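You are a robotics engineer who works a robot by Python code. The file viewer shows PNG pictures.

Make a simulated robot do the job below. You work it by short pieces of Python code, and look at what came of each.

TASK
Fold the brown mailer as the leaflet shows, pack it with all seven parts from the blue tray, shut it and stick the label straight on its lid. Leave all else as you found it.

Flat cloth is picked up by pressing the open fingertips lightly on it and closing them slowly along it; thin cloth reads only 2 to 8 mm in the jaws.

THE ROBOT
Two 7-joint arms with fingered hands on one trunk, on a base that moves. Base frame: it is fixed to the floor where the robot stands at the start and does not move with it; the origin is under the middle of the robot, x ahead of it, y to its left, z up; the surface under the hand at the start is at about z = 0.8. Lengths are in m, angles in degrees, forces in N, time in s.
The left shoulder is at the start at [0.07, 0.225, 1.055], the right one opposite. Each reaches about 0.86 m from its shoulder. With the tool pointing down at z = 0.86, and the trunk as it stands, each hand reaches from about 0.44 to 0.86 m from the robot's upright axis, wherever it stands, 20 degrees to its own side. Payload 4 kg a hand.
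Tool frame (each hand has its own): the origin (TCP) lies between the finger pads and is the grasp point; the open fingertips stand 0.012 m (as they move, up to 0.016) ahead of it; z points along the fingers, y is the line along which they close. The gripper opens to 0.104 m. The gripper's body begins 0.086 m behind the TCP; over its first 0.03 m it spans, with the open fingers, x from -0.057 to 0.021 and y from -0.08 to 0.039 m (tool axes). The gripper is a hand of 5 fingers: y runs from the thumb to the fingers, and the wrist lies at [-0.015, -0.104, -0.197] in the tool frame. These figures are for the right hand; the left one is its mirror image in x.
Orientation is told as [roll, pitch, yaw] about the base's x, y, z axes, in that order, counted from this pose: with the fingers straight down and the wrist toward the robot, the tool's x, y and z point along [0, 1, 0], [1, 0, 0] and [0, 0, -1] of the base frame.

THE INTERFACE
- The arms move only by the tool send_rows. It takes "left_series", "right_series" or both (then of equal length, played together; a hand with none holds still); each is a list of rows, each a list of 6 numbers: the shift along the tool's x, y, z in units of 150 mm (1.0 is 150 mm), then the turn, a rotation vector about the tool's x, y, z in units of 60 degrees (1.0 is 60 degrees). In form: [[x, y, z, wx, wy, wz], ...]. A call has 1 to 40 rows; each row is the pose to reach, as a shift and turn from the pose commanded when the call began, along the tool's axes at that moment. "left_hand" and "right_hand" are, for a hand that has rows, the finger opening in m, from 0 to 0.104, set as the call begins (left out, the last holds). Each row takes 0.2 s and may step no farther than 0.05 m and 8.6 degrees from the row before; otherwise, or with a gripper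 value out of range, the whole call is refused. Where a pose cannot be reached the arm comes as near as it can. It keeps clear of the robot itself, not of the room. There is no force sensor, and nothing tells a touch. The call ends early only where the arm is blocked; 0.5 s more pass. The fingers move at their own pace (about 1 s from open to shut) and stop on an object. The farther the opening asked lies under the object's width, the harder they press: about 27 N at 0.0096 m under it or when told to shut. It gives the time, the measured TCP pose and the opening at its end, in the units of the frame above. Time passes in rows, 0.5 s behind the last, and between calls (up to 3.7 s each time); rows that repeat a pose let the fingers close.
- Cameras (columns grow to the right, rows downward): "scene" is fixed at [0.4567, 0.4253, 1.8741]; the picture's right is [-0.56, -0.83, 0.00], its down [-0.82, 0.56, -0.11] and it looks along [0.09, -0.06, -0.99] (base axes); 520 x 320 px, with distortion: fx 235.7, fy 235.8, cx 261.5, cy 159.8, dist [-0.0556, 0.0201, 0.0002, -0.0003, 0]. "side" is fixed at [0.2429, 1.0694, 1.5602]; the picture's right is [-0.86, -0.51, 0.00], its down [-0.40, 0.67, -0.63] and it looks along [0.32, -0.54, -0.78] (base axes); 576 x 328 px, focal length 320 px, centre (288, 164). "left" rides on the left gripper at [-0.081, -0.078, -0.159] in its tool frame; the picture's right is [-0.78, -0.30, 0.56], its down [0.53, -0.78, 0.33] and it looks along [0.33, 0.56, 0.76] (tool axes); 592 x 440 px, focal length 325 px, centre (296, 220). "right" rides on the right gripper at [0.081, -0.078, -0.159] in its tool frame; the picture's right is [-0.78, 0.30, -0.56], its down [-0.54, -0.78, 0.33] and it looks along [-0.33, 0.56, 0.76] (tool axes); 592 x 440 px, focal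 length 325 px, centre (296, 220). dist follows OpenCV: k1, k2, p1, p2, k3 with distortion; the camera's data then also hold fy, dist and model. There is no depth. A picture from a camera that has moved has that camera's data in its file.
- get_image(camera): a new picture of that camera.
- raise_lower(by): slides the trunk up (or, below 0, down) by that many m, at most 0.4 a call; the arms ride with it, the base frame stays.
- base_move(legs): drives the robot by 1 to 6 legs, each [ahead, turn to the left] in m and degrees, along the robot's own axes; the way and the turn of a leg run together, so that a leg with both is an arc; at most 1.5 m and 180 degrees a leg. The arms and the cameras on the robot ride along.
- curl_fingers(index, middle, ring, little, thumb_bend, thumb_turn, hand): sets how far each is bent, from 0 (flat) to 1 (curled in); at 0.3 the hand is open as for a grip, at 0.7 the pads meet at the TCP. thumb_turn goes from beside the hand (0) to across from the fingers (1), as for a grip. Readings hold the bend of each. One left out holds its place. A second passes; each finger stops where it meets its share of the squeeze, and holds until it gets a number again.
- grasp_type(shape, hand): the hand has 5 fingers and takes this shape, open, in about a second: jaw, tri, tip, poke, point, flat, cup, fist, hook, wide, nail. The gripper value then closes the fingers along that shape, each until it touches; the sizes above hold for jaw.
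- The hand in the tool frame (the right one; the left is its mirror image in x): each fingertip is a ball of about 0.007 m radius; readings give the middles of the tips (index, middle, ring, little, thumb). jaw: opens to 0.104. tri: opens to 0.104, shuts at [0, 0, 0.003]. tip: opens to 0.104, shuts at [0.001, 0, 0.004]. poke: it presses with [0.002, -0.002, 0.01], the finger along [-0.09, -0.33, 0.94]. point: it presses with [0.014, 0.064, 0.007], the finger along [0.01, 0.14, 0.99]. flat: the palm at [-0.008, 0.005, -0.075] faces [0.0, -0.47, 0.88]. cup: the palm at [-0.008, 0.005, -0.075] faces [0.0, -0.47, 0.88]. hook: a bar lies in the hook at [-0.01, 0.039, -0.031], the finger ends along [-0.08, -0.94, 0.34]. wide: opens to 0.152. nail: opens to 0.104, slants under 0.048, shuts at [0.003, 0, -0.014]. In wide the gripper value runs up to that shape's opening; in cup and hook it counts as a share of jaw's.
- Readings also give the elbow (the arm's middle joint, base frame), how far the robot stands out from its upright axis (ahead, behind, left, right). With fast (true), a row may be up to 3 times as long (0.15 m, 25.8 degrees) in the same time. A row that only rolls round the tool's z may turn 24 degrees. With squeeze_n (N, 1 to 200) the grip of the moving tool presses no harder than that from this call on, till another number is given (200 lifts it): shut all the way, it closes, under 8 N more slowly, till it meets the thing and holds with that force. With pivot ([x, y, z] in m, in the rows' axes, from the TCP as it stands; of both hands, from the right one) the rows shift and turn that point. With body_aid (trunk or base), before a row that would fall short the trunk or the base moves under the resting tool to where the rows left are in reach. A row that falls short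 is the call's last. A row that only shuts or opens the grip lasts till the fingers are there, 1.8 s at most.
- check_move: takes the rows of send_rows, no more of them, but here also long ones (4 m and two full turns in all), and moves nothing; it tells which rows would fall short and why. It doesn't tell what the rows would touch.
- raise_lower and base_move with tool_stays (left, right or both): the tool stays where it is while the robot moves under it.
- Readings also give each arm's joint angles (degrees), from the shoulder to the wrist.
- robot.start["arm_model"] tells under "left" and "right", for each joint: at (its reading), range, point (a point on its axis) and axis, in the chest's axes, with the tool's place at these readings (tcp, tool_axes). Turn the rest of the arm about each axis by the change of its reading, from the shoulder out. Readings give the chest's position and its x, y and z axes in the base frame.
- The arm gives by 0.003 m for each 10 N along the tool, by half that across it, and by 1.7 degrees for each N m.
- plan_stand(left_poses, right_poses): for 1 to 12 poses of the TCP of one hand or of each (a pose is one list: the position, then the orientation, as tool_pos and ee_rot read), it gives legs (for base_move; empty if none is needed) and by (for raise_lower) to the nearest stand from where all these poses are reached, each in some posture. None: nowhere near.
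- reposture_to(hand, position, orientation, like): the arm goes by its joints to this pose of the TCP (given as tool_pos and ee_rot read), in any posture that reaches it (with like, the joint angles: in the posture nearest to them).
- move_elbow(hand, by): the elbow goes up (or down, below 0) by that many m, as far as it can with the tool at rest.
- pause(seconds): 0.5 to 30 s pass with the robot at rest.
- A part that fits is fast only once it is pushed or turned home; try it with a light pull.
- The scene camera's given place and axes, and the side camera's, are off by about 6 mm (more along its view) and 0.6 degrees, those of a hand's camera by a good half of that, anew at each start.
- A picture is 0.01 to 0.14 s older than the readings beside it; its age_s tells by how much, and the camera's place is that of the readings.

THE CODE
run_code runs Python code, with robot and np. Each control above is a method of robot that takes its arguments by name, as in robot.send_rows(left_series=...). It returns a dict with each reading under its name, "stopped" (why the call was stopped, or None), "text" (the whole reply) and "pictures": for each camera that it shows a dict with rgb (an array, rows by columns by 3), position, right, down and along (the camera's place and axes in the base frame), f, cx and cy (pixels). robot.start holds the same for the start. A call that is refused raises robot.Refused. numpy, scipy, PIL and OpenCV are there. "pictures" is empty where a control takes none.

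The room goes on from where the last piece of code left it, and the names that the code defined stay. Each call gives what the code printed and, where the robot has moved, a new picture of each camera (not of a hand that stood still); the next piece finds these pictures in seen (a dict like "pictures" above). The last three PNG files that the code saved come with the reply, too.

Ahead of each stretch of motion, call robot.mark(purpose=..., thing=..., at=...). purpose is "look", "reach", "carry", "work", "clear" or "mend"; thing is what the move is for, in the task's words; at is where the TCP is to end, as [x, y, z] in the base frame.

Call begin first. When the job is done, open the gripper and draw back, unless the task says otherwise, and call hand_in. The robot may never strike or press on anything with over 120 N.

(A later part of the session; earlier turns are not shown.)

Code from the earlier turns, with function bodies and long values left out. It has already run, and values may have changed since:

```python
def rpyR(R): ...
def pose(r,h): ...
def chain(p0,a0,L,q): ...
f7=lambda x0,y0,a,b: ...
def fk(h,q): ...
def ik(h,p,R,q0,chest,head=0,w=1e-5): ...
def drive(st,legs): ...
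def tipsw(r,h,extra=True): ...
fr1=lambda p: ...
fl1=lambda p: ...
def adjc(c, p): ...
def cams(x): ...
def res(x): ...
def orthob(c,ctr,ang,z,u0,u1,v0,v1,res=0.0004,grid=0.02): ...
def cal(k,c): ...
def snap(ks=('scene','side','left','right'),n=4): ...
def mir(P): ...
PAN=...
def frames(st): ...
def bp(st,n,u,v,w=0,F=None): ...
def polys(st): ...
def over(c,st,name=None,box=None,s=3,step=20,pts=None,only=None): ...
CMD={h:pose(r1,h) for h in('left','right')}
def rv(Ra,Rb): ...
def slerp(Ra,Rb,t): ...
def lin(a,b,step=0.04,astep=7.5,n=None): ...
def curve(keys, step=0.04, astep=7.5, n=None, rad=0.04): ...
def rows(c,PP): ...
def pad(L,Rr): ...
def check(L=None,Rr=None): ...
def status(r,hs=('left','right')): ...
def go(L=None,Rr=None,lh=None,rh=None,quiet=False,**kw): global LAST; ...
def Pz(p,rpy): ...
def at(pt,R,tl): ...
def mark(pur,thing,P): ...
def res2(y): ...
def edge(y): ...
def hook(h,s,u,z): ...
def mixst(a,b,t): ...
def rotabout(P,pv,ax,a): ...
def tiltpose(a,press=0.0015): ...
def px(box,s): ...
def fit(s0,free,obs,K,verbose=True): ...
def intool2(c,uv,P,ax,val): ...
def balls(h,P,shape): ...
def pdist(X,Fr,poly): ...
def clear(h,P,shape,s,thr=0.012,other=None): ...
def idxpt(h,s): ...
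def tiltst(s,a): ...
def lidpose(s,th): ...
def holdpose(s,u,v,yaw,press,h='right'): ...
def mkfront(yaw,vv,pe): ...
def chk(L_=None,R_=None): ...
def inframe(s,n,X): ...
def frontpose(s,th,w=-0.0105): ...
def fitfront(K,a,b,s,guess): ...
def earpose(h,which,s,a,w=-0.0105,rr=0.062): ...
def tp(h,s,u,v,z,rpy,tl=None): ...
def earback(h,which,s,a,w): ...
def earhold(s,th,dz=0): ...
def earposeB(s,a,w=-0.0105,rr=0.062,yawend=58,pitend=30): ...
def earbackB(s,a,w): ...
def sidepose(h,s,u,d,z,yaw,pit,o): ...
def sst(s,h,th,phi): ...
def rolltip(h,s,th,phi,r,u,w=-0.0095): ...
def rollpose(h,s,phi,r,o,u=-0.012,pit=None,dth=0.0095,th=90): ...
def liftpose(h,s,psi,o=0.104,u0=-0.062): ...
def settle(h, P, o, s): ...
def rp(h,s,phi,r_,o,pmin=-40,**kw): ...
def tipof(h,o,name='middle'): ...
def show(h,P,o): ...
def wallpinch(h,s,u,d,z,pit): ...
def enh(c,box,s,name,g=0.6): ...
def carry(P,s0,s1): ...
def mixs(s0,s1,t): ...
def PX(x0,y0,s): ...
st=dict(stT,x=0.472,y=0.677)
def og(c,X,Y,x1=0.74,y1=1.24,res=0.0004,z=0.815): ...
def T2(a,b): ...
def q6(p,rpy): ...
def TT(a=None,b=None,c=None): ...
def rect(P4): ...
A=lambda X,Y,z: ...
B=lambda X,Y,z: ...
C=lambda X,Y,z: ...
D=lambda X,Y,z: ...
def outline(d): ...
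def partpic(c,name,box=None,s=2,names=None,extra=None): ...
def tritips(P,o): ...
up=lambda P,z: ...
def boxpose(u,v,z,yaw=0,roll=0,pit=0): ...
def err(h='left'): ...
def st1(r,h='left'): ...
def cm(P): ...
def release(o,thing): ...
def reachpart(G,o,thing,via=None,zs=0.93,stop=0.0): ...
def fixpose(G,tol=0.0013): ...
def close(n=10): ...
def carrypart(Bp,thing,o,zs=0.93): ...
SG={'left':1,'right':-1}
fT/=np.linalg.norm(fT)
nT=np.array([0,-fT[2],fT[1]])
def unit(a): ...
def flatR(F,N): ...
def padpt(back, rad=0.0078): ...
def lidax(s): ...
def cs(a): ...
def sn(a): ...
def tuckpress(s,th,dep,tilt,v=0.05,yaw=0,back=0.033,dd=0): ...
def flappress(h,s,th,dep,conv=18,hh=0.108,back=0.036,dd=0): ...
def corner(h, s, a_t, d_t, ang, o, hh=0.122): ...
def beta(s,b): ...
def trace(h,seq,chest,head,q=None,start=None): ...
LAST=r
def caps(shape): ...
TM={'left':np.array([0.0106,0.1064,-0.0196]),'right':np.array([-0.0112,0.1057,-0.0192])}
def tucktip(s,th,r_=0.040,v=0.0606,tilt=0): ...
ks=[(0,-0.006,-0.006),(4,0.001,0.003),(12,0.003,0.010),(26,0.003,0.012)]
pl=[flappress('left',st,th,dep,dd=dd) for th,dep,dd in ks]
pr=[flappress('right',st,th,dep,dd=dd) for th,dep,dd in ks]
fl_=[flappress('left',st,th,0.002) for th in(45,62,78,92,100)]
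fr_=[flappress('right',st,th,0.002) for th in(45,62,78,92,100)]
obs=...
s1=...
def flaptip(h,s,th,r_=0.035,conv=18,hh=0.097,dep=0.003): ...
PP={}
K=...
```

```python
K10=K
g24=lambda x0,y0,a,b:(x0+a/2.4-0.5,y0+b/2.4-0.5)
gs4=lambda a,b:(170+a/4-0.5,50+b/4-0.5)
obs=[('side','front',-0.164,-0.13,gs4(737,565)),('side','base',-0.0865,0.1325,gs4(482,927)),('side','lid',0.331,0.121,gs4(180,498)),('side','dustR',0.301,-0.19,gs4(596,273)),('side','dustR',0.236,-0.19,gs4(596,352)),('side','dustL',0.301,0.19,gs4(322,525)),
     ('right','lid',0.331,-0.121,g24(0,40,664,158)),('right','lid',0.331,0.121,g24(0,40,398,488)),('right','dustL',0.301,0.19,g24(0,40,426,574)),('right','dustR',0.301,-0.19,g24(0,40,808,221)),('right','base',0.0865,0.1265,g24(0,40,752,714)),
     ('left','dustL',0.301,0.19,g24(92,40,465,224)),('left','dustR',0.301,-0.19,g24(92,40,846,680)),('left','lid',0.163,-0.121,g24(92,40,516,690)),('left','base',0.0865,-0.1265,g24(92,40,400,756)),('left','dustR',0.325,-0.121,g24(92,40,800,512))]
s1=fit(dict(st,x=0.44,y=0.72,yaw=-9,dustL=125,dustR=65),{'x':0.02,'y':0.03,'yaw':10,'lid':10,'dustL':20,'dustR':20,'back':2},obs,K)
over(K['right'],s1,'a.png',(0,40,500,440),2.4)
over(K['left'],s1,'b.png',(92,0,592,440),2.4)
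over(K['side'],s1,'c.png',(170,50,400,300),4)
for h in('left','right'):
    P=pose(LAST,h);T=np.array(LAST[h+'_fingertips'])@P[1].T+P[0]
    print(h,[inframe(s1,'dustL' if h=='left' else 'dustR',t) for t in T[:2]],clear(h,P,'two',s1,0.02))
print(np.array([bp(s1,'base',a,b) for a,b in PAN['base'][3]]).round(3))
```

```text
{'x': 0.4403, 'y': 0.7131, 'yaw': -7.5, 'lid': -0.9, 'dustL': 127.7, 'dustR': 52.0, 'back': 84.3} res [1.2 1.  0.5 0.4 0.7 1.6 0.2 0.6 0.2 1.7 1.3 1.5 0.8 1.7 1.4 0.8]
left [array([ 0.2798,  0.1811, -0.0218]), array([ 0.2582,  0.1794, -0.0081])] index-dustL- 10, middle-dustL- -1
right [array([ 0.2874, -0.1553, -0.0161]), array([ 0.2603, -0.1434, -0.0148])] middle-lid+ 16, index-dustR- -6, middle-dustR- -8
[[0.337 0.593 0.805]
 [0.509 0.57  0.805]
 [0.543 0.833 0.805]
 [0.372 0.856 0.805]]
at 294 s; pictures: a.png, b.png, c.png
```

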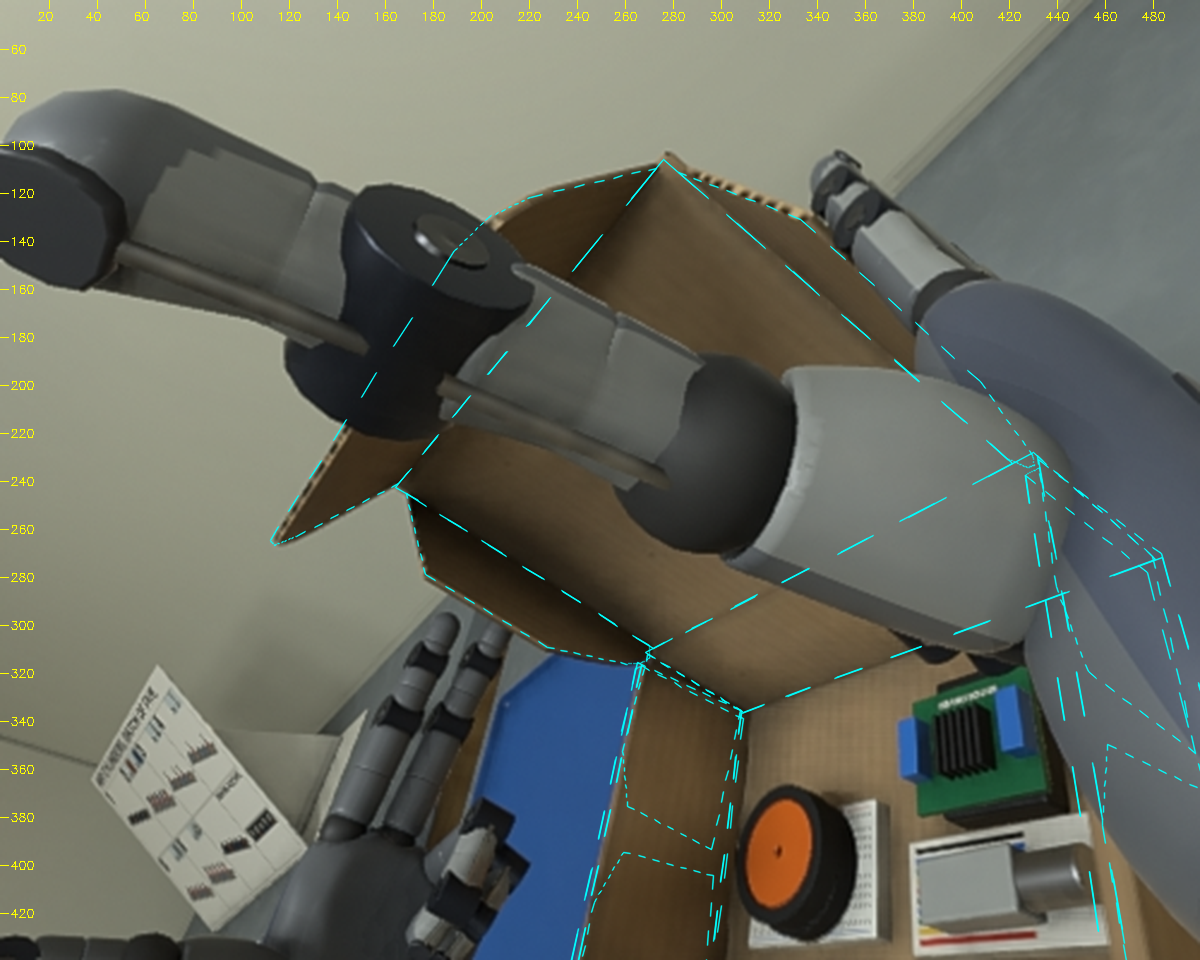

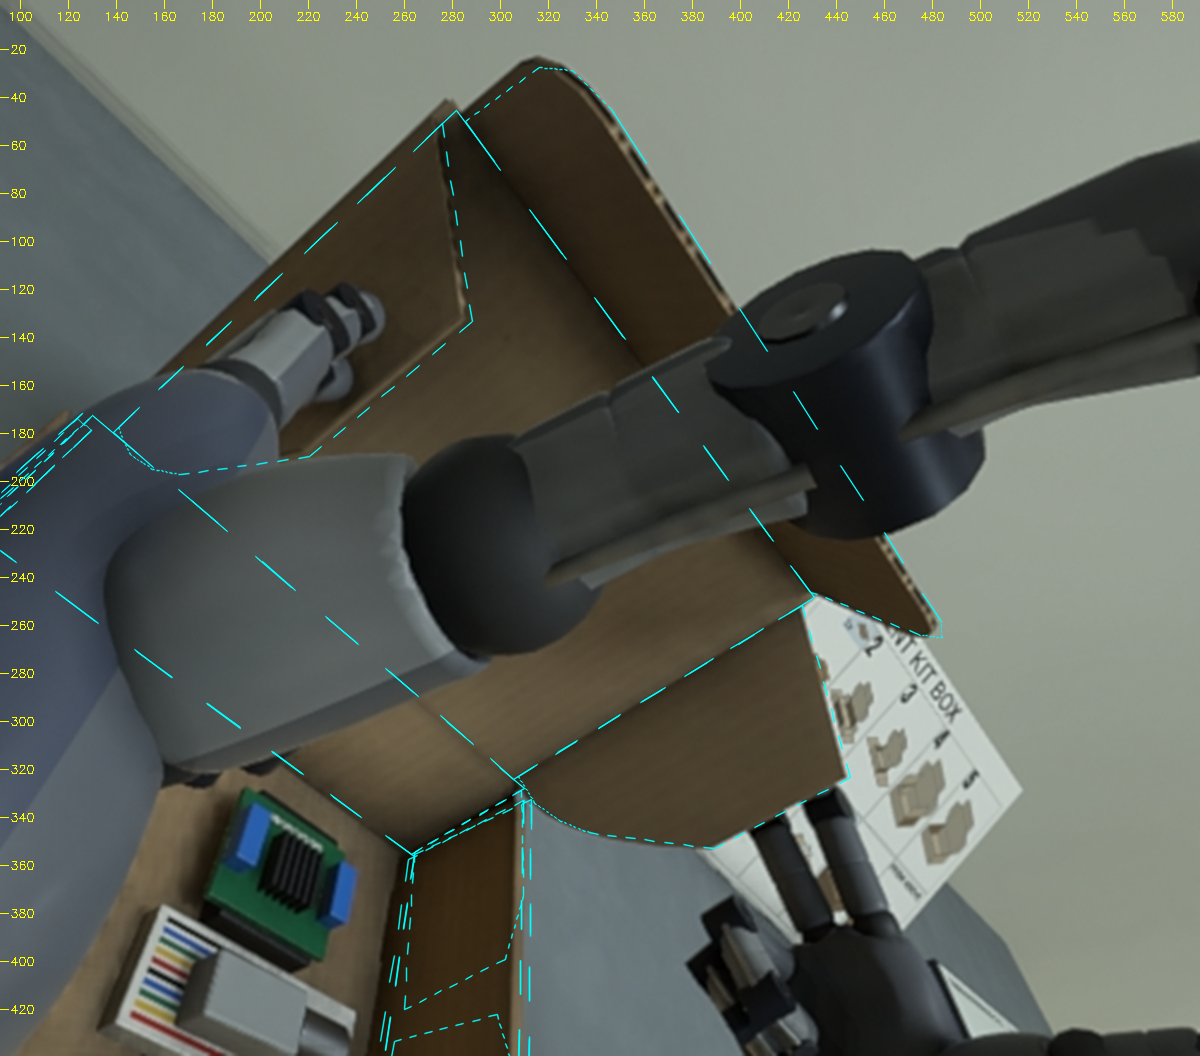

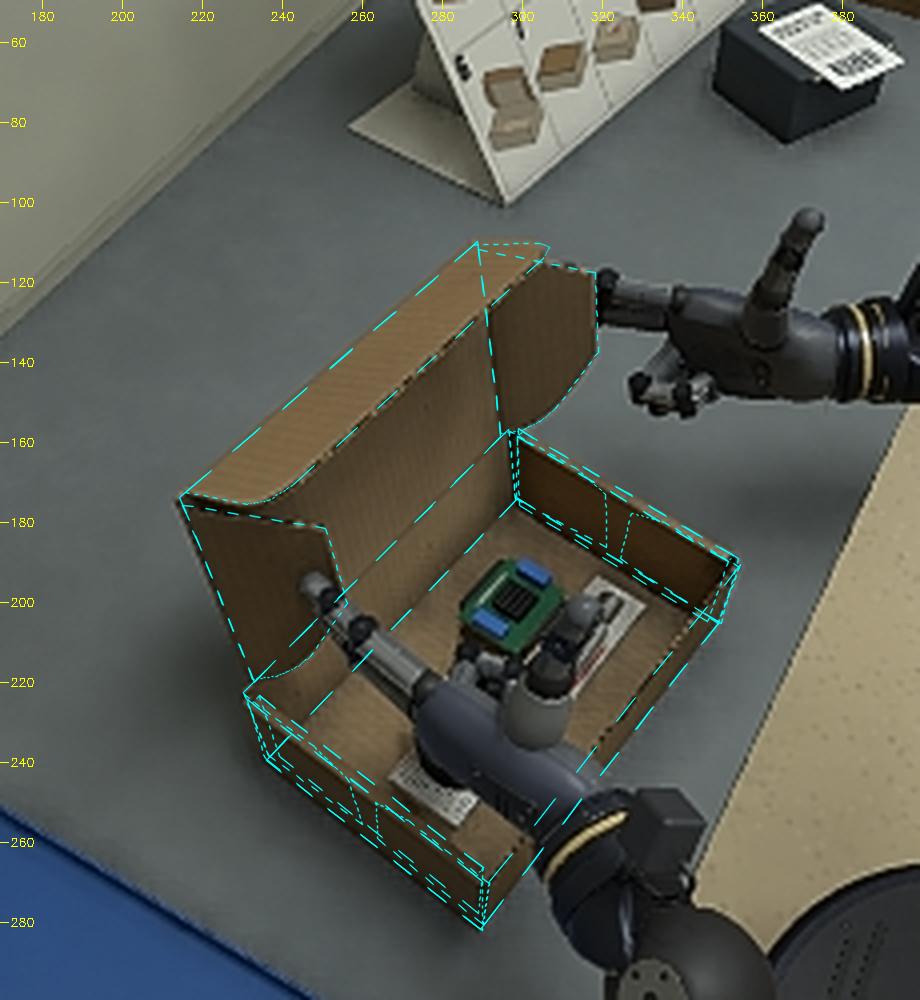

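```python
st=dict(s1)
def corner2(h,s,a_t,d_t,ang,tilt,o,hh=0.122):
    sg=SG[h];eh,ev,ed=lidax(s);ea=-sg*ev
    z=(ea*cs(ang)+ed*sn(ang))*cs(tilt)-eh*sn(tilt);y=ea*sn(ang)-ed*cs(ang);R=np.c_[np.cross(y,z),y,z]
    p=bp(s,'lid',0.163+hh,sg*0.121,0)+ea*a_t+ed*d_t
    return at(p,R,tipof(h,o,'thumb'))
def tipsloc(h,P,s,o,tri_=True):
    T=np.array([[-0.009,o/2+0.0065,0.004],[0.0093,o/2+0.0065,0.004],[0,-(o/2+0.008),0.0028]])*[SG[h],1,1]
    L=np.array([inframe(s,'lid',P[0]+P[1]@t) for t in T]);return np.c_[0.121-SG[h]*L[:,1],L[:,2],L[:,0]-0.163].round(4).tolist()
s2=dict(st,dustL=88,dustR=18)
chest=np.array(LAST['chest position'])
for ang,tilt,o in[(42,30,0.036),(42,45,0.038),(42,60,0.04),(35,45,0.034)]:
    P=corner2('left',s2,-0.011,0.022,ang,tilt,o)
    print(ang,tilt,rpyR(P[1]).round(0),tipsloc('left',P,s2,o),clear('left',P,('tri',o),s2,0.02))
    print('  ',trace('left',[P]+[corner2('left',beta(s2,b),-0.011,0.022,ang,tilt,o) for b in(65,35)],chest,3.0,start=CMD['left']))
```

```text
42 30 [-64.   5. -50.] [[0.0269, -0.0118, 0.1292], [0.0201, -0.0179, 0.1133], [-0.011, 0.022, 0.122]] index-lid- 2, middle-lid- 8, thumb-lid+ 18, thumb-dustL- -2
   [(array([ 86.,  15., -94.,   7., -22., 106., 154.]), np.float64(12.2), array([0.32, 0.93, 1.11])), (array([ 82.,  49., -86.,  68., -25.,  72., 137.]), np.float64(0.0), array([0.22, 1.09, 1.11])), (array([ 67.,  64., -78.,  91., -21.,  54., 103.]), np.float64(0.0), array([0.14, 1.14, 1.08]))]
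42 45 [-49.   5. -50.] [[0.0295, -0.0122, 0.1275], [0.0199, -0.0208, 0.1146], [-0.011, 0.022, 0.122]] index-lid- 3, middle-lid- 11, thumb-lid+ 17, thumb-dustL- -2
   [(array([ 90.,  21., -97.,  22., -29.,  96., 150.]), np.float64(0.0), array([0.31, 0.96, 1.14])), (array([ 88.,  55., -90.,  82., -34.,  57., 138.]), np.float64(0.0), array([0.2 , 1.11, 1.13])), (array([ 68.,  71., -80., 104., -24.,  36.,  97.]), np.float64(0.0), array([0.1 , 1.16, 1.1 ]))]
42 60 [-34.   5. -50.] [[0.0317, -0.0129, 0.1255], [0.0199, -0.0235, 0.1163], [-0.011, 0.022, 0.122]] index-lid- 5, middle-lid- 15, thumb-lid+ 17, index-tuck- 20, thumb-dustL- -1
   [(array([  99.,   29., -108.,   45.,  -30.,   79.,  149.]), np.float64(0.0), array([0.29, 1.  , 1.18])), (array([ 101.,   60., -105.,   95.,  -42.,   41.,  139.]), np.float64(0.0), array([0.17, 1.13, 1.17])), (array([ 69.,  76., -84., 116., -25.,  17.,  89.]), np.float64(0.0), array([0.08, 1.16, 1.11]))]
35 45 [-49.   5. -43.] [[0.0227, -0.0136, 0.1275], [0.0121, -0.021, 0.1146], [-0.011, 0.022, 0.122]] index-lid- 5, middle-lid- 12, thumb-lid+ 17, index-dustL+ 19, middle-dustL+ 17, thumb-dustL- -2
   [(array([  93.,   30., -103.,   39.,  -25.,   83.,  156.]), np.float64(0.0), array([0.29, 1.01, 1.15])), (array([ 90.,  59., -96.,  86., -30.,  50., 138.]), np.float64(0.0), array([0.18, 1.12, 1.14])), (array([ 65.,  73., -81., 105., -12.,  33.,  89.]), np.float64(0.0), array([0.09, 1.16, 1.09]))]
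at 294 s; pictures: none, as the robot has not moved
```

```python
cL,cR=CMD['left'],CMD['right']
def dL(th): return bp(dict(st,dustL=th),'dustL',0.258,0.1794,-0.0081)-bp(st,'dustL',0.258,0.1794,-0.0081)
def dR(th): return bp(dict(st,dustR=th),'dustR',0.27,-0.19,-0.002)-bp(st,'dustR',0.27,-0.19,-0.002)
eh,ev,ed=lidax(st)
relL=[(cL[0]+dL(th),cL[1]) for th in(112,96,80)]
relR=[(cR[0]+dR(th)-ev*k,cR[1]) for th,k in((40,0.001),(28,0.003),(17,0.008))]
CL=corner2('left',s2,-0.011,0.022,40,55,0.034)
pre=(CL[0]-CL[1][:,2]*0.04,CL[1])
k1=(relL[-1][0]+ev*0.085+eh*0.02+ed*0.0,slerp(cL[1],CL[1],0.25))
k2=(pre[0]+ev*0.035+ed*0.02,slerp(cL[1],CL[1],0.75))
mv=curve([relL[-1],k1,k2,pre],step=0.045,rad=0.035)
for P in mv: print(P[0].round(3),rpyR(P[1]).round(0),clear('left',P,'two',s2,0.012),'|',clear('left',P,('tri',0.104),s2,0.012),'|',clear('left',P,('tri',0.06),s2,0.012))
print(chk(relL+mv+[CL],relR))
```

```text
[0.425 0.82  1.004] [-85.   1.  16.]  | index-dustL- 5, middle-dustL- 4 | 
[0.429 0.848 1.011] [-81.  -1.  10.]  |  | 
[0.44  0.866 1.016] [-77.  -2.   4.]  |  | 
[0.457 0.874 1.021] [-73.  -3.  -2.]  |  | 
[0.478 0.873 1.024] [-68.  -4.  -8.]  |  | 
[0.5   0.872 1.028] [-64.  -4. -13.]  |  | 
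[0.522 0.87  1.031] [-59.  -3. -19.]  |  | 
[0.544 0.868 1.034] [-55.  -2. -25.]  |  | 
[0.56  0.863 1.036] [-51.  -1. -31.]  |  | 
[0.571 0.855 1.037] [-47.   1. -37.]  |  | 
[0.577 0.843 1.036] [-43.   3. -42.]  |  | 
[0.582 0.83  1.036] [-39.   5. -48.]  |  | 
16 every row is in reach
True
at 296 s; pictures: scene, right, side
```

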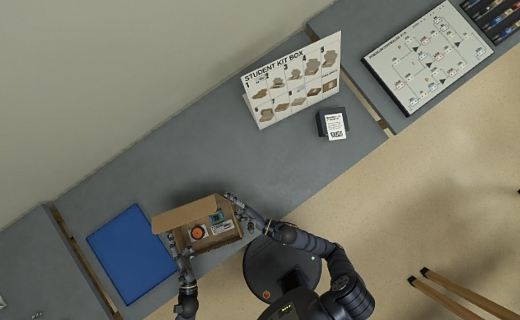

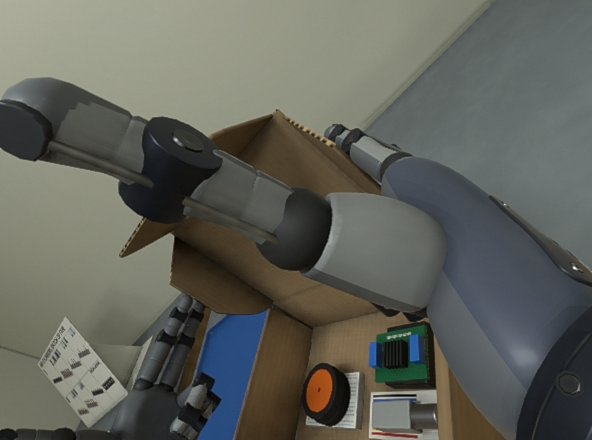

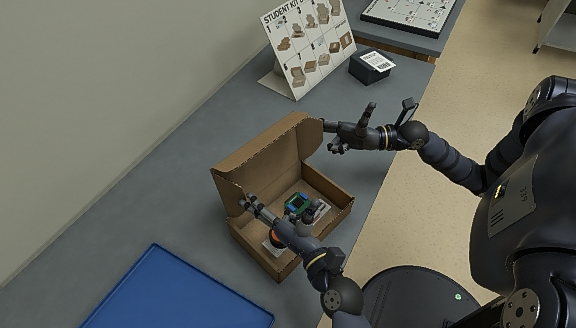

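```python
K=snap();K11=K
over(K['right'],st,'a.png',(0,40,500,440),2.4)
over(K['left'],st,'b.png',(92,0,592,440),2.4)
over(K['side'],st,'c.png',(170,50,400,300),4)
print(robot.check_move(left_series=[[0]*6],right_series=[[0]*6])['text'])
```

```text
every row is in reach
left fingertips at the last pose, as now bent (base frame): [[0.5, 0.8, 1.003], [0.514, 0.815, 0.982], [0.386, 0.798, 0.973], [0.383, 0.802, 0.962], [0.349, 0.811, 1.107]]
right fingertips at the last pose, as now bent (base frame): [[0.505, 0.558, 1.013], [0.515, 0.556, 0.982], [0.392, 0.55, 0.976], [0.389, 0.547, 0.964], [0.357, 0.536, 1.11]]
at 296 s; pictures: scene, side, a.png, b.png, c.png
```

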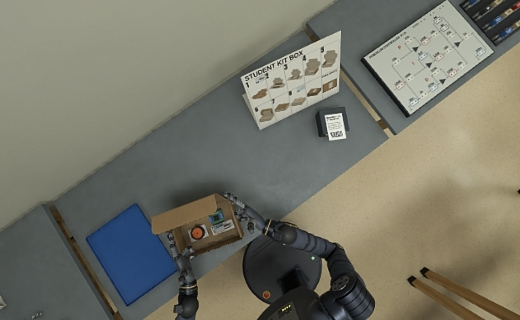

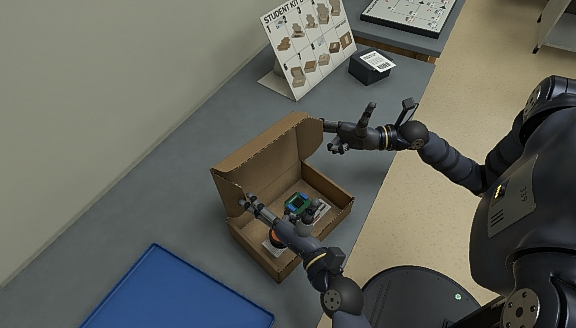

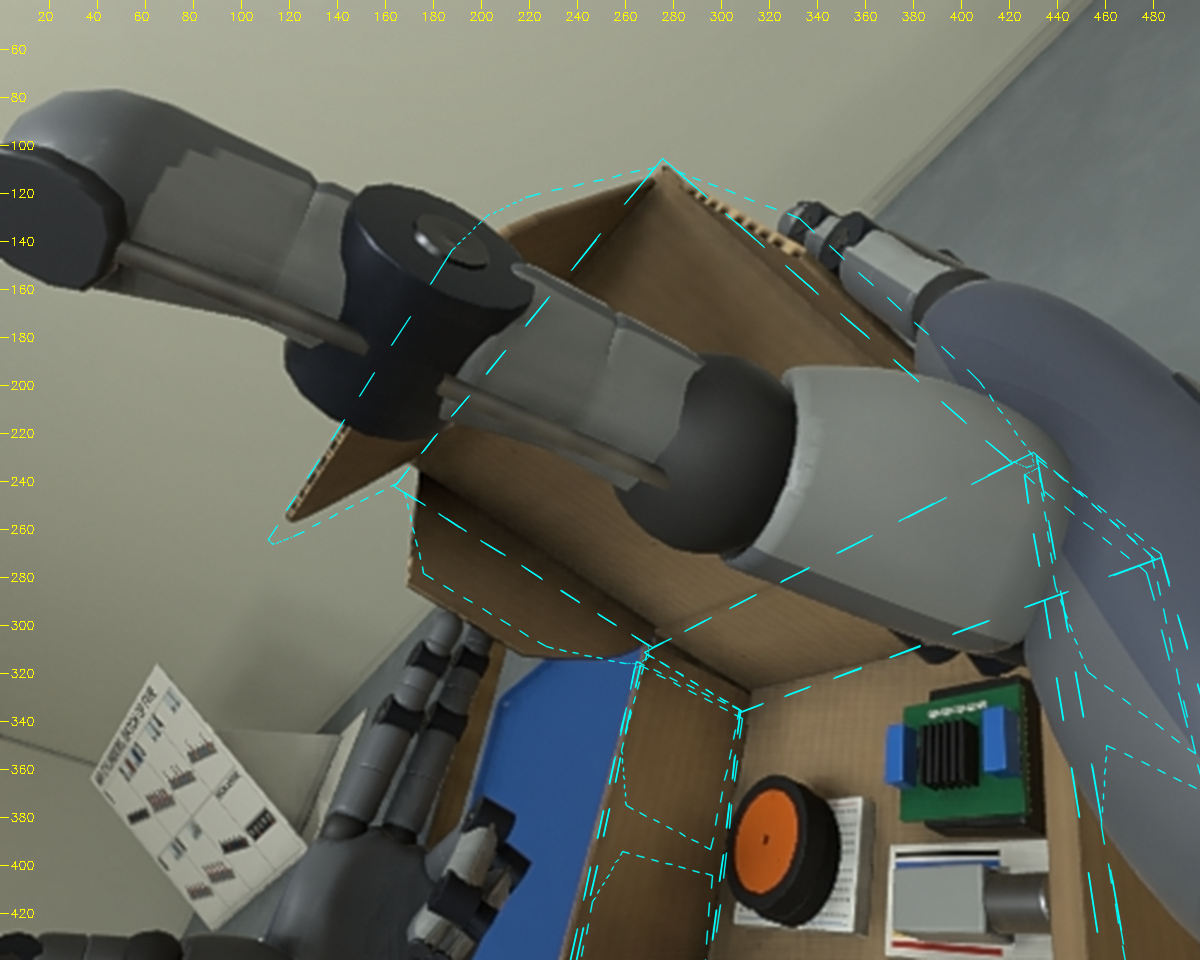

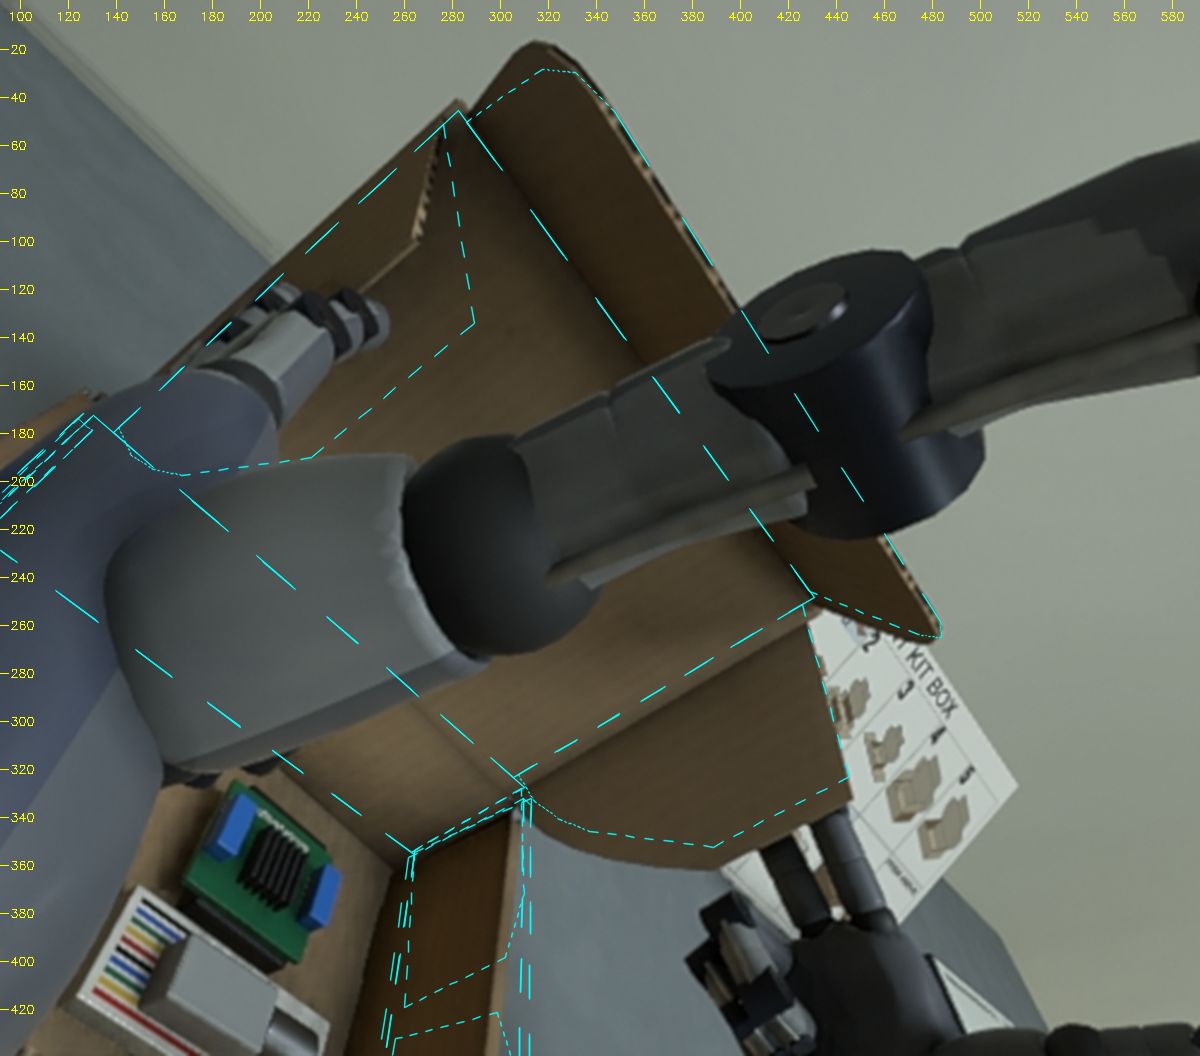

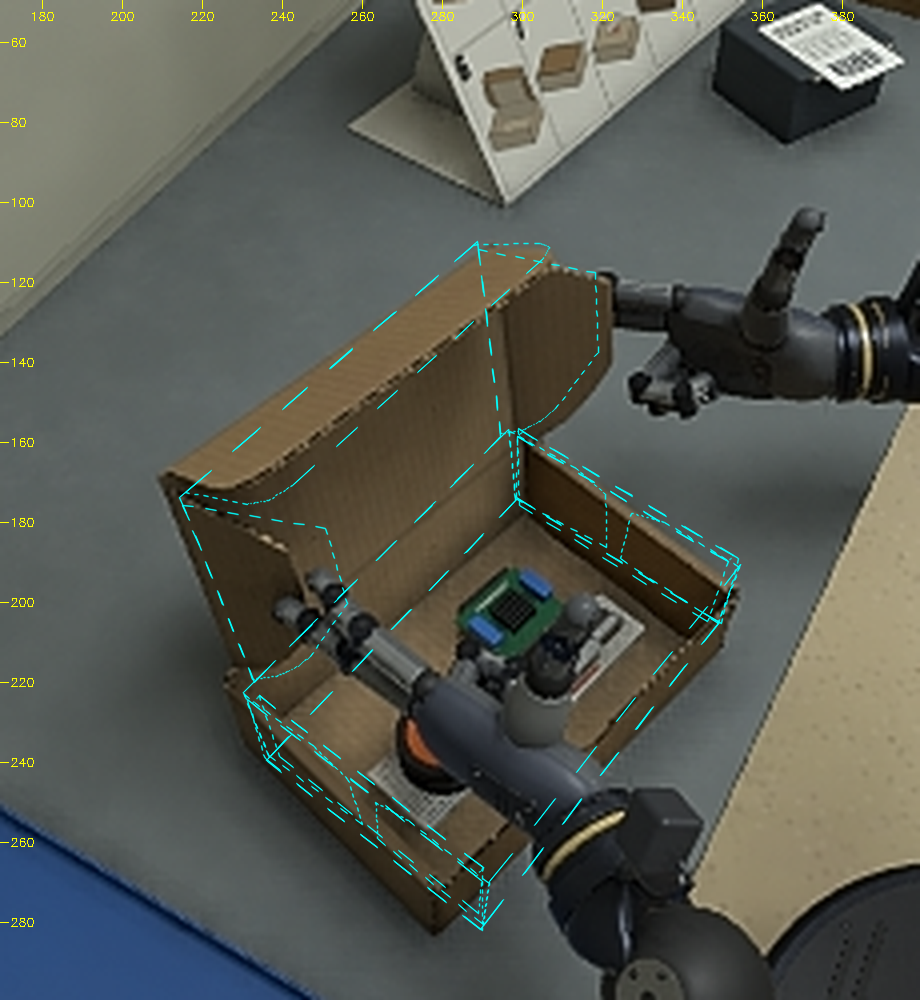

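```python
obs=[('side','front',-0.164,-0.13,gs4(735,600)),('side','base',-0.0865,0.1325,gs4(437,935)),('side','lid',0.331,0.121,gs4(161,478)),('side','dustR',0.301,-0.19,gs4(611,280)),('side','dustR',0.236,-0.19,gs4(611,362)),('side','dustL',0.301,0.19,gs4(286,548)),
     ('right','lid',0.331,-0.121,g24(0,40,662,170)),('right','lid',0.331,0.121,g24(0,40,412,466)),('right','dustL',0.301,0.19,g24(0,40,409,584)),('right','dustR',0.301,-0.19,g24(0,40,797,254)),('right','base',0.0865,0.1265,g24(0,40,751,691)),
     ('left','dustL',0.301,0.19,g24(92,0,418,240)),('left','dustR',0.301,-0.19,g24(92,0,851,798)),('left','lid',0.163,-0.121,g24(92,0,515,802)),('left','base',0.0865,-0.1265,g24(92,0,394,874)),('left','dustR',0.325,-0.121,g24(92,0,810,620)),('left','lid',0.331,0.121,g24(92,0,460,104))]
s1=fit(dict(st,yaw=-14,dustL=112,dustR=55),{'x':0.02,'y':0.03,'yaw':10,'lid':10,'dustL':20,'dustR':20,'back':2},obs,K)
over(K['right'],s1,'a.png',(0,40,500,440),2.4)
over(K['left'],s1,'b.png',(92,0,592,440),2.4)
over(K['side'],s1,'c.png',(170,50,400,300),4)
for t in[[0.5, 0.8, 1.003], [0.514, 0.815, 0.982]]: print('L',inframe(s1,'dustL',t),inframe(s1,'lid',t))
for t in[[0.505, 0.558, 1.013], [0.515, 0.556, 0.982]]: print('R',inframe(s1,'dustR',t),inframe(s1,'lid',t))
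print(np.array([bp(s1,'base',a,b) for a,b in PAN['base'][3]]).round(3))
```

```text
{'x': 0.4428, 'y': 0.7242, 'yaw': -14.0, 'lid': -0.7, 'dustL': 109.0, 'dustR': 47.3, 'back': 83.4} res [1.7 1.4 0.5 0.7 0.4 2.  0.9 1.6 1.2 1.2 1.  1.  1.2 1.6 1.4 0.4 2.1]
L [0.2767 0.2011 0.008 ] [0.2767 0.0874 0.0731]
L [ 0.2571  0.1834 -0.0049] [0.2571 0.1053 0.0606]
R [ 0.2946 -0.1466 -0.0107] [ 0.2946 -0.1463  0.0116]
R [ 0.2651 -0.136  -0.0199] [ 0.2651 -0.1458 -0.0025]
[[0.327 0.617 0.805]
 [0.495 0.575 0.805]
 [0.559 0.832 0.805]
 [0.391 0.874 0.805]]
at 296 s; pictures: a.png, b.png, c.png
```

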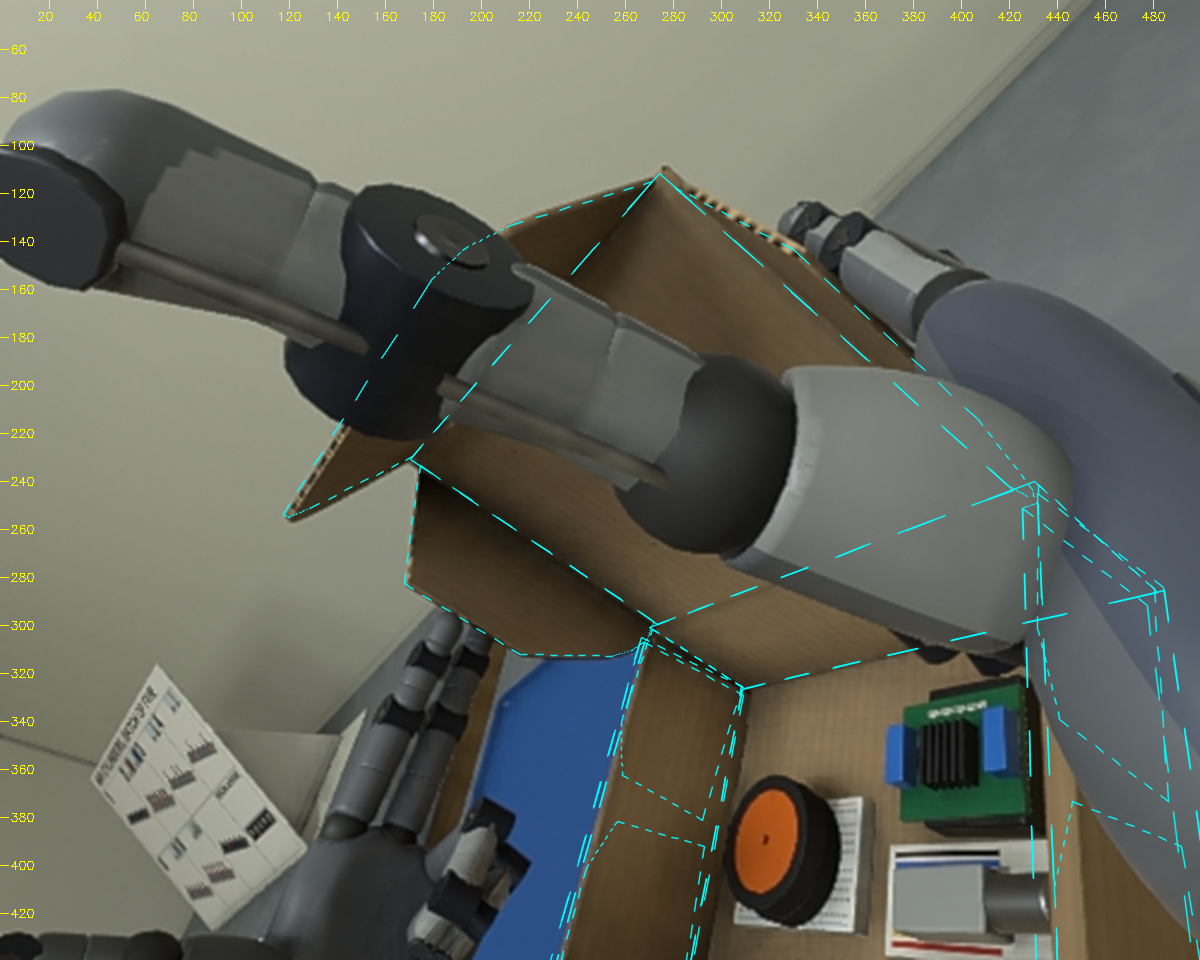

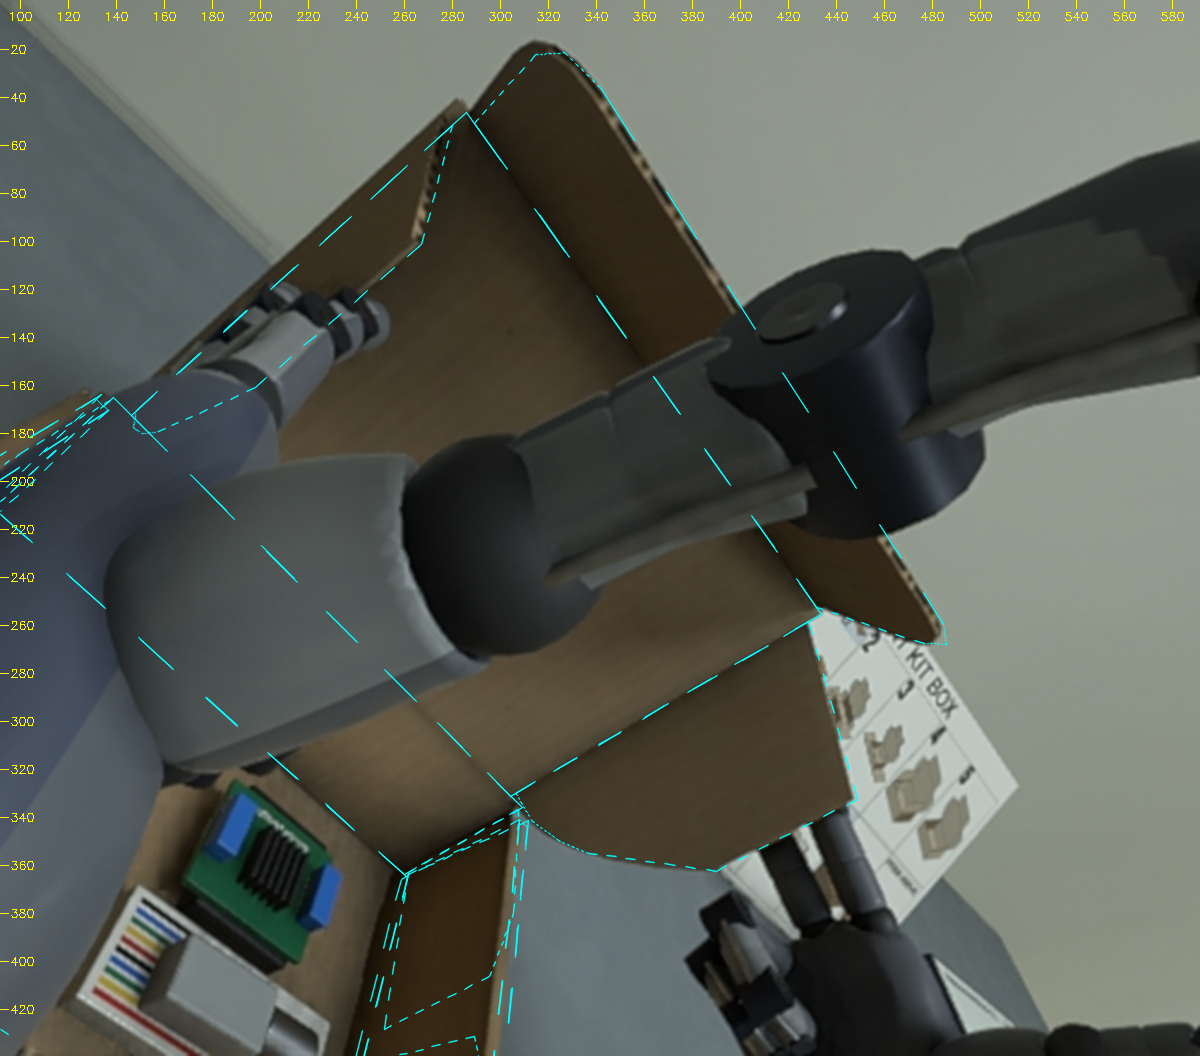

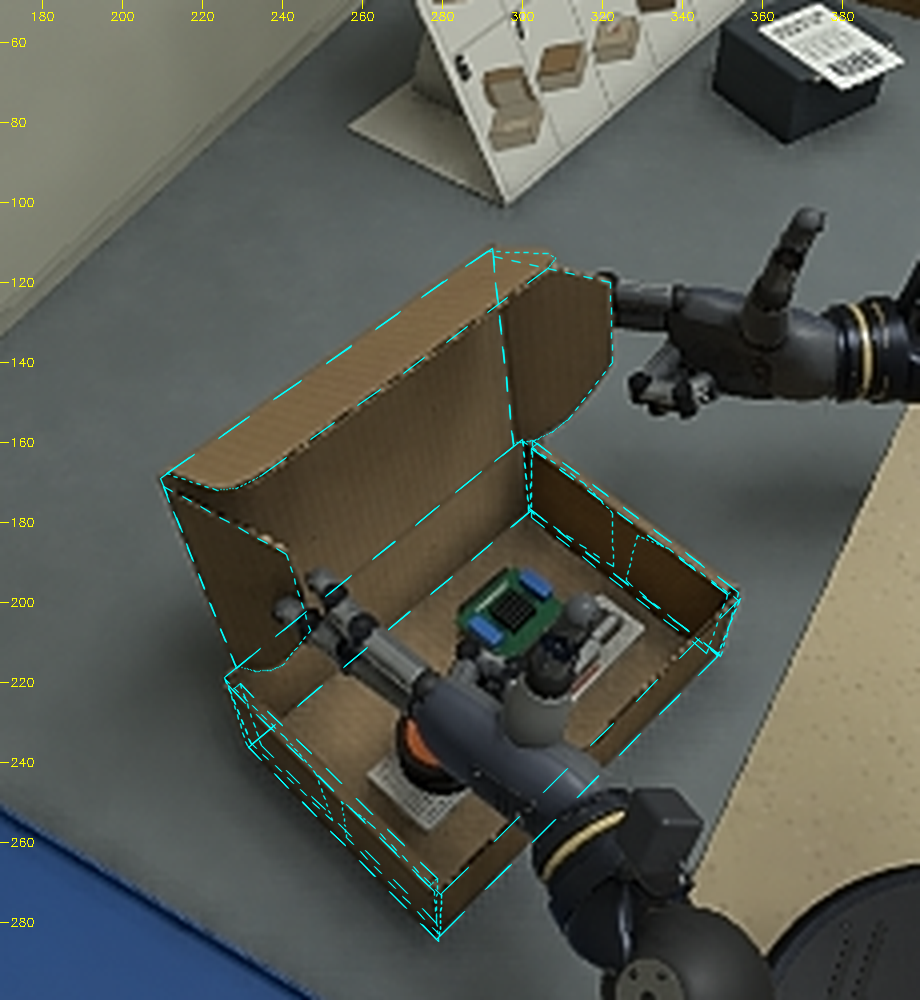

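```python
st=dict(s1);eh,ev,ed=lidax(st)
s2=dict(st,dustL=87,dustR=15)
cL,cR=CMD['left'],CMD['right']
relL=[(cL[0]+ev*0.008+ed*0.004,cL[1]),(cL[0]+ev*0.014+ed*0.018,cL[1]),(cL[0]+ev*0.04+ed*0.024,cL[1])]
relR=[(cR[0]+dR(th)-ev*k,cR[1]) for th,k in((36,0.002),(24,0.005),(14,0.010))]
SR=flappress('right',s2,15,-0.012,conv=18,hh=0.122,back=0.032)
for ang,tilt,o in[(40,55,0.034),(34,60,0.032),(34,70,0.032)]:
    P=corner2('left',s2,-0.011,0.022,ang,tilt,o)
    print(ang,tilt,rpyR(P[1]).round(0),tipsloc('left',P,s2,o),clear('left',P,('tri',o),s2,0.02))
    print('  ',trace('left',[P]+[corner2('left',beta(s2,b),-0.011,0.022,ang,tilt,o) for b in(65,35)],chest,3.0,start=CMD['left']))
CL=corner2('left',s2,-0.011,0.022,36,62,0.032)
pre=(CL[0]-CL[1][:,2]*0.04,CL[1])
k1=(relL[-1][0]+ev*0.07+eh*0.02,slerp(cL[1],CL[1],0.25))
k2=(pre[0]+ev*0.04+ed*0.02,slerp(cL[1],CL[1],0.75))
mv=curve([relL[-1],k1,k2,pre],step=0.045,rad=0.035)
mr=lin(relR[-1],SR,n=4)
for P in relL+mv: print(P[0].round(3),rpyR(P[1]).round(0),clear('left',P,'two',s2,0.012),'|',clear('left',P,('tri',0.104),s2,0.012),'|',clear('left',P,('tri',0.06),s2,0.012))
for P in relR+mr: print(P[0].round(3),rpyR(P[1]).round(0),clear('right',P,'two',s2,0.015))
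print(chk(relL+mv+[CL],relR+mr))
```

```text
40 55 [-40.   6. -54.] [[0.0264, -0.01, 0.1262], [0.0149, -0.0196, 0.1157], [-0.011, 0.022, 0.122]] index-lid- 2, middle-lid- 11, thumb-lid+ 17, index-tuck- 20, middle-dustL+ 18, thumb-dustL- -2
   [(array([  92.,   11., -102.,    7.,  -32.,  101.,  139.]), np.float64(1.4), array([0.33, 0.91, 1.15])), (array([ 92.,  55., -94.,  82., -36.,  55., 132.]), np.float64(0.0), array([0.2 , 1.11, 1.14])), (array([ 67.,  71., -80., 102., -20.,  35.,  87.]), np.float64(0.0), array([0.1 , 1.16, 1.09]))]
34 60 [-34.   6. -48.] [[0.022, -0.0119, 0.1255], [0.0088, -0.0207, 0.1163], [-0.011, 0.022, 0.122]] index-lid- 4, middle-lid- 12, thumb-lid+ 17, index-tuck- 19, index-dustL+ 17, middle-dustL+ 15, thumb-dustL- -2
   [(array([  99.,   25., -111.,   37.,  -27.,   81.,  148.]), np.float64(0.0), array([0.3 , 0.98, 1.18])), (array([ 100.,   58., -105.,   90.,  -34.,   42.,  133.]), np.float64(0.0), array([0.18, 1.12, 1.17])), (array([ 65.,  74., -81., 107.,  -8.,  26.,  75.]), np.float64(0.0), array([0.09, 1.16, 1.1 ]))]
34 70 [-24.   6. -48.] [[0.0224, -0.0116, 0.124], [0.0081, -0.0212, 0.1177], [-0.011, 0.022, 0.122]] index-lid- 4, middle-lid- 13, thumb-lid+ 17, index-tuck- 14, thumb-tuck+ 18, index-dustL+ 18, middle-dustL+ 16, thumb-dustL- -1
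   [(array([ 107.,   28., -122.,   50.,  -26.,   70.,  146.]), np.float64(0.0), array([0.29, 1.  , 1.22])), (array([ 112.,   59., -120.,   98.,  -38.,   30.,  134.]), np.float64(0.0), array([0.16, 1.13, 1.2 ])), (array([ 52.,  76., -69., 114.,  -5.,  14.,  65.]), np.float64(0.0), array([0.07, 1.16, 1.09]))]
[0.417 0.753 0.997] [-89.   3.  21.]  |  | 
[0.405 0.762 0.999] [-89.   3.  21.]  |  | 
[0.405 0.789 1.   ] [-89.   3.  21.] middle-dustL+ 8 |  | 
[0.411 0.81  1.006] [-85.   1.  16.] middle-dustL- 10 |  | 
[0.418 0.83  1.012] [-81.  -1.  11.]  |  | 
[0.428 0.846 1.017] [-76.  -3.   5.]  |  | 
[0.445 0.856 1.022] [-72.  -4.  -1.]  |  | 
[0.468 0.86  1.025] [-67.  -5.  -6.]  | index-dustL- 8 | index-dustL- 9, middle-dustL- 11
[0.493 0.861 1.029] [-62.  -5. -12.]  | index-dustL- 10 | index-dustL- 5, middle-dustL- 11
[0.518 0.863 1.032] [-58.  -5. -18.]  |  | index-dustL- 9
[0.543 0.865 1.035] [-53.  -4. -23.]  |  | 
[0.566 0.865 1.038] [-49.  -3. -29.]  |  | 
[0.581 0.86  1.04 ] [-44.  -1. -35.]  |  | 
[0.59  0.851 1.04 ] [-40.   1. -40.]  |  | 
[0.593 0.838 1.039] [-36.   3. -45.]  |  | 
[0.596 0.824 1.038] [-32.   6. -50.]  |  | 
[0.43  0.594 0.996] [ 89.   3. -18.] index-dustR- -8, middle-dustR+ -7
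[0.44  0.582 0.994] [ 89.   3. -18.] index-dustR- -5, middle-dustR- -6
[0.449 0.571 0.993] [ 89.   3. -18.] index-dustR- 8, middle-dustR- 8
[0.447 0.572 0.998] [ 89.   4. -22.] index-dustR- 8, middle-dustR- 7
[0.445 0.573 1.002] [ 88.   5. -26.] index-dustR- 9, middle-dustR- 8
[0.443 0.574 1.007] [ 88.   6. -30.] index-dustR- 10, middle-dustR- 8
[0.441 0.576 1.012] [ 88.   7. -34.] index-dustR- 11, middle-dustR- 8
17 every row is in reach
True
at 296 s; pictures: scene, side
```

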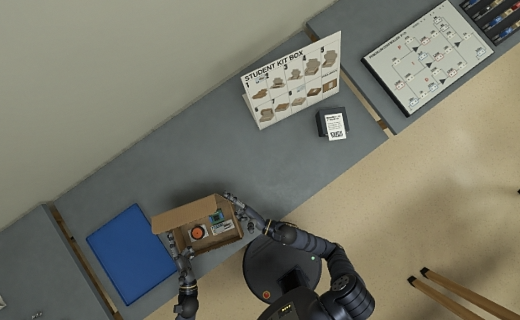

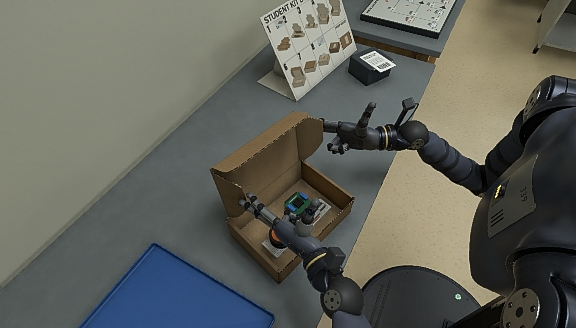

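```python
k1=(relL[-1][0]+ev*0.085+eh*0.02,slerp(cL[1],CL[1],0.25))
k2=(pre[0]+ev*0.055+ed*0.02,slerp(cL[1],CL[1],0.75))
mv=curve([relL[-1],k1,k2,pre],step=0.045,rad=0.035)
print([x for P in mv for x in(clear('left',P,('tri',0.104),s2,0.012),clear('left',P,('tri',0.06),s2,0.012)) if x])
assert chk(relL+mv,relR+mr)
mark('mend','dust flaps',pre)
r=go(relL,relR,quiet=True)
mark('reach','left corner of the lid',CL)
r=go(mv,mr,lh=0.06);print(r['left_bend'],r['right_bend'],r['left_elbow'],r['right_elbow'])
K=snap()
over(K['right'],s2,'a.png',(0,40,500,440),2.4)
over(K['left'],s2,'b.png',(0,0,592,440),2)
over(K['side'],s2,'c.png',(170,50,400,300),4)
```

```text
[]
16 every row is in reach
l tcp [0.5953 0.8228 1.036 ] [-32.4, 5.9, -50.3] err mm [-0.9 -1.5 -2.3] deg [-0.1  0.1 -0.1] gap 0.0591 q [95.9, 9.8, -89.6, 3.7, -47.8, 100.0, 139.4] 
   tips [[-0.009, 0.0371, 0.0042], [0.0081, 0.0361, 0.0048], [0.0253, -0.0066, -0.0552], [0.0365, -0.0083, -0.0605], [-0.0006, -0.0372, 0.0024]]
r tcp [0.4412 0.5768 1.0106] [87.7, 7.0, -33.8] err mm [ 0.2  1.1 -1.2] deg [ 0.2  0.  -0. ] gap 0.1677 q [-3.2, 2.4, -17.1, 139.7, -0.6, -52.0, 96.0] 
   tips [[0.0127, 0.0957, -0.025], [-0.0112, 0.106, -0.0199], [-0.0239, -0.0087, -0.0631], [-0.0354, -0.0102, -0.0667], [0.1074, -0.0459, -0.0898]]
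t 301.7 stopped None chest [-0.0531, 0.6156, 1.139]
[0.47, 0.47, 0.95, 0.96, 0.48, 0.99] [0.0, 0.0, 1.0, 1.0, 0.04, 0.06] [0.3286, 0.8937, 1.1763] [0.0308, 0.388, 0.8083]
at 302 s; pictures: scene, right, left, side, a.png, b.png, c.png
```

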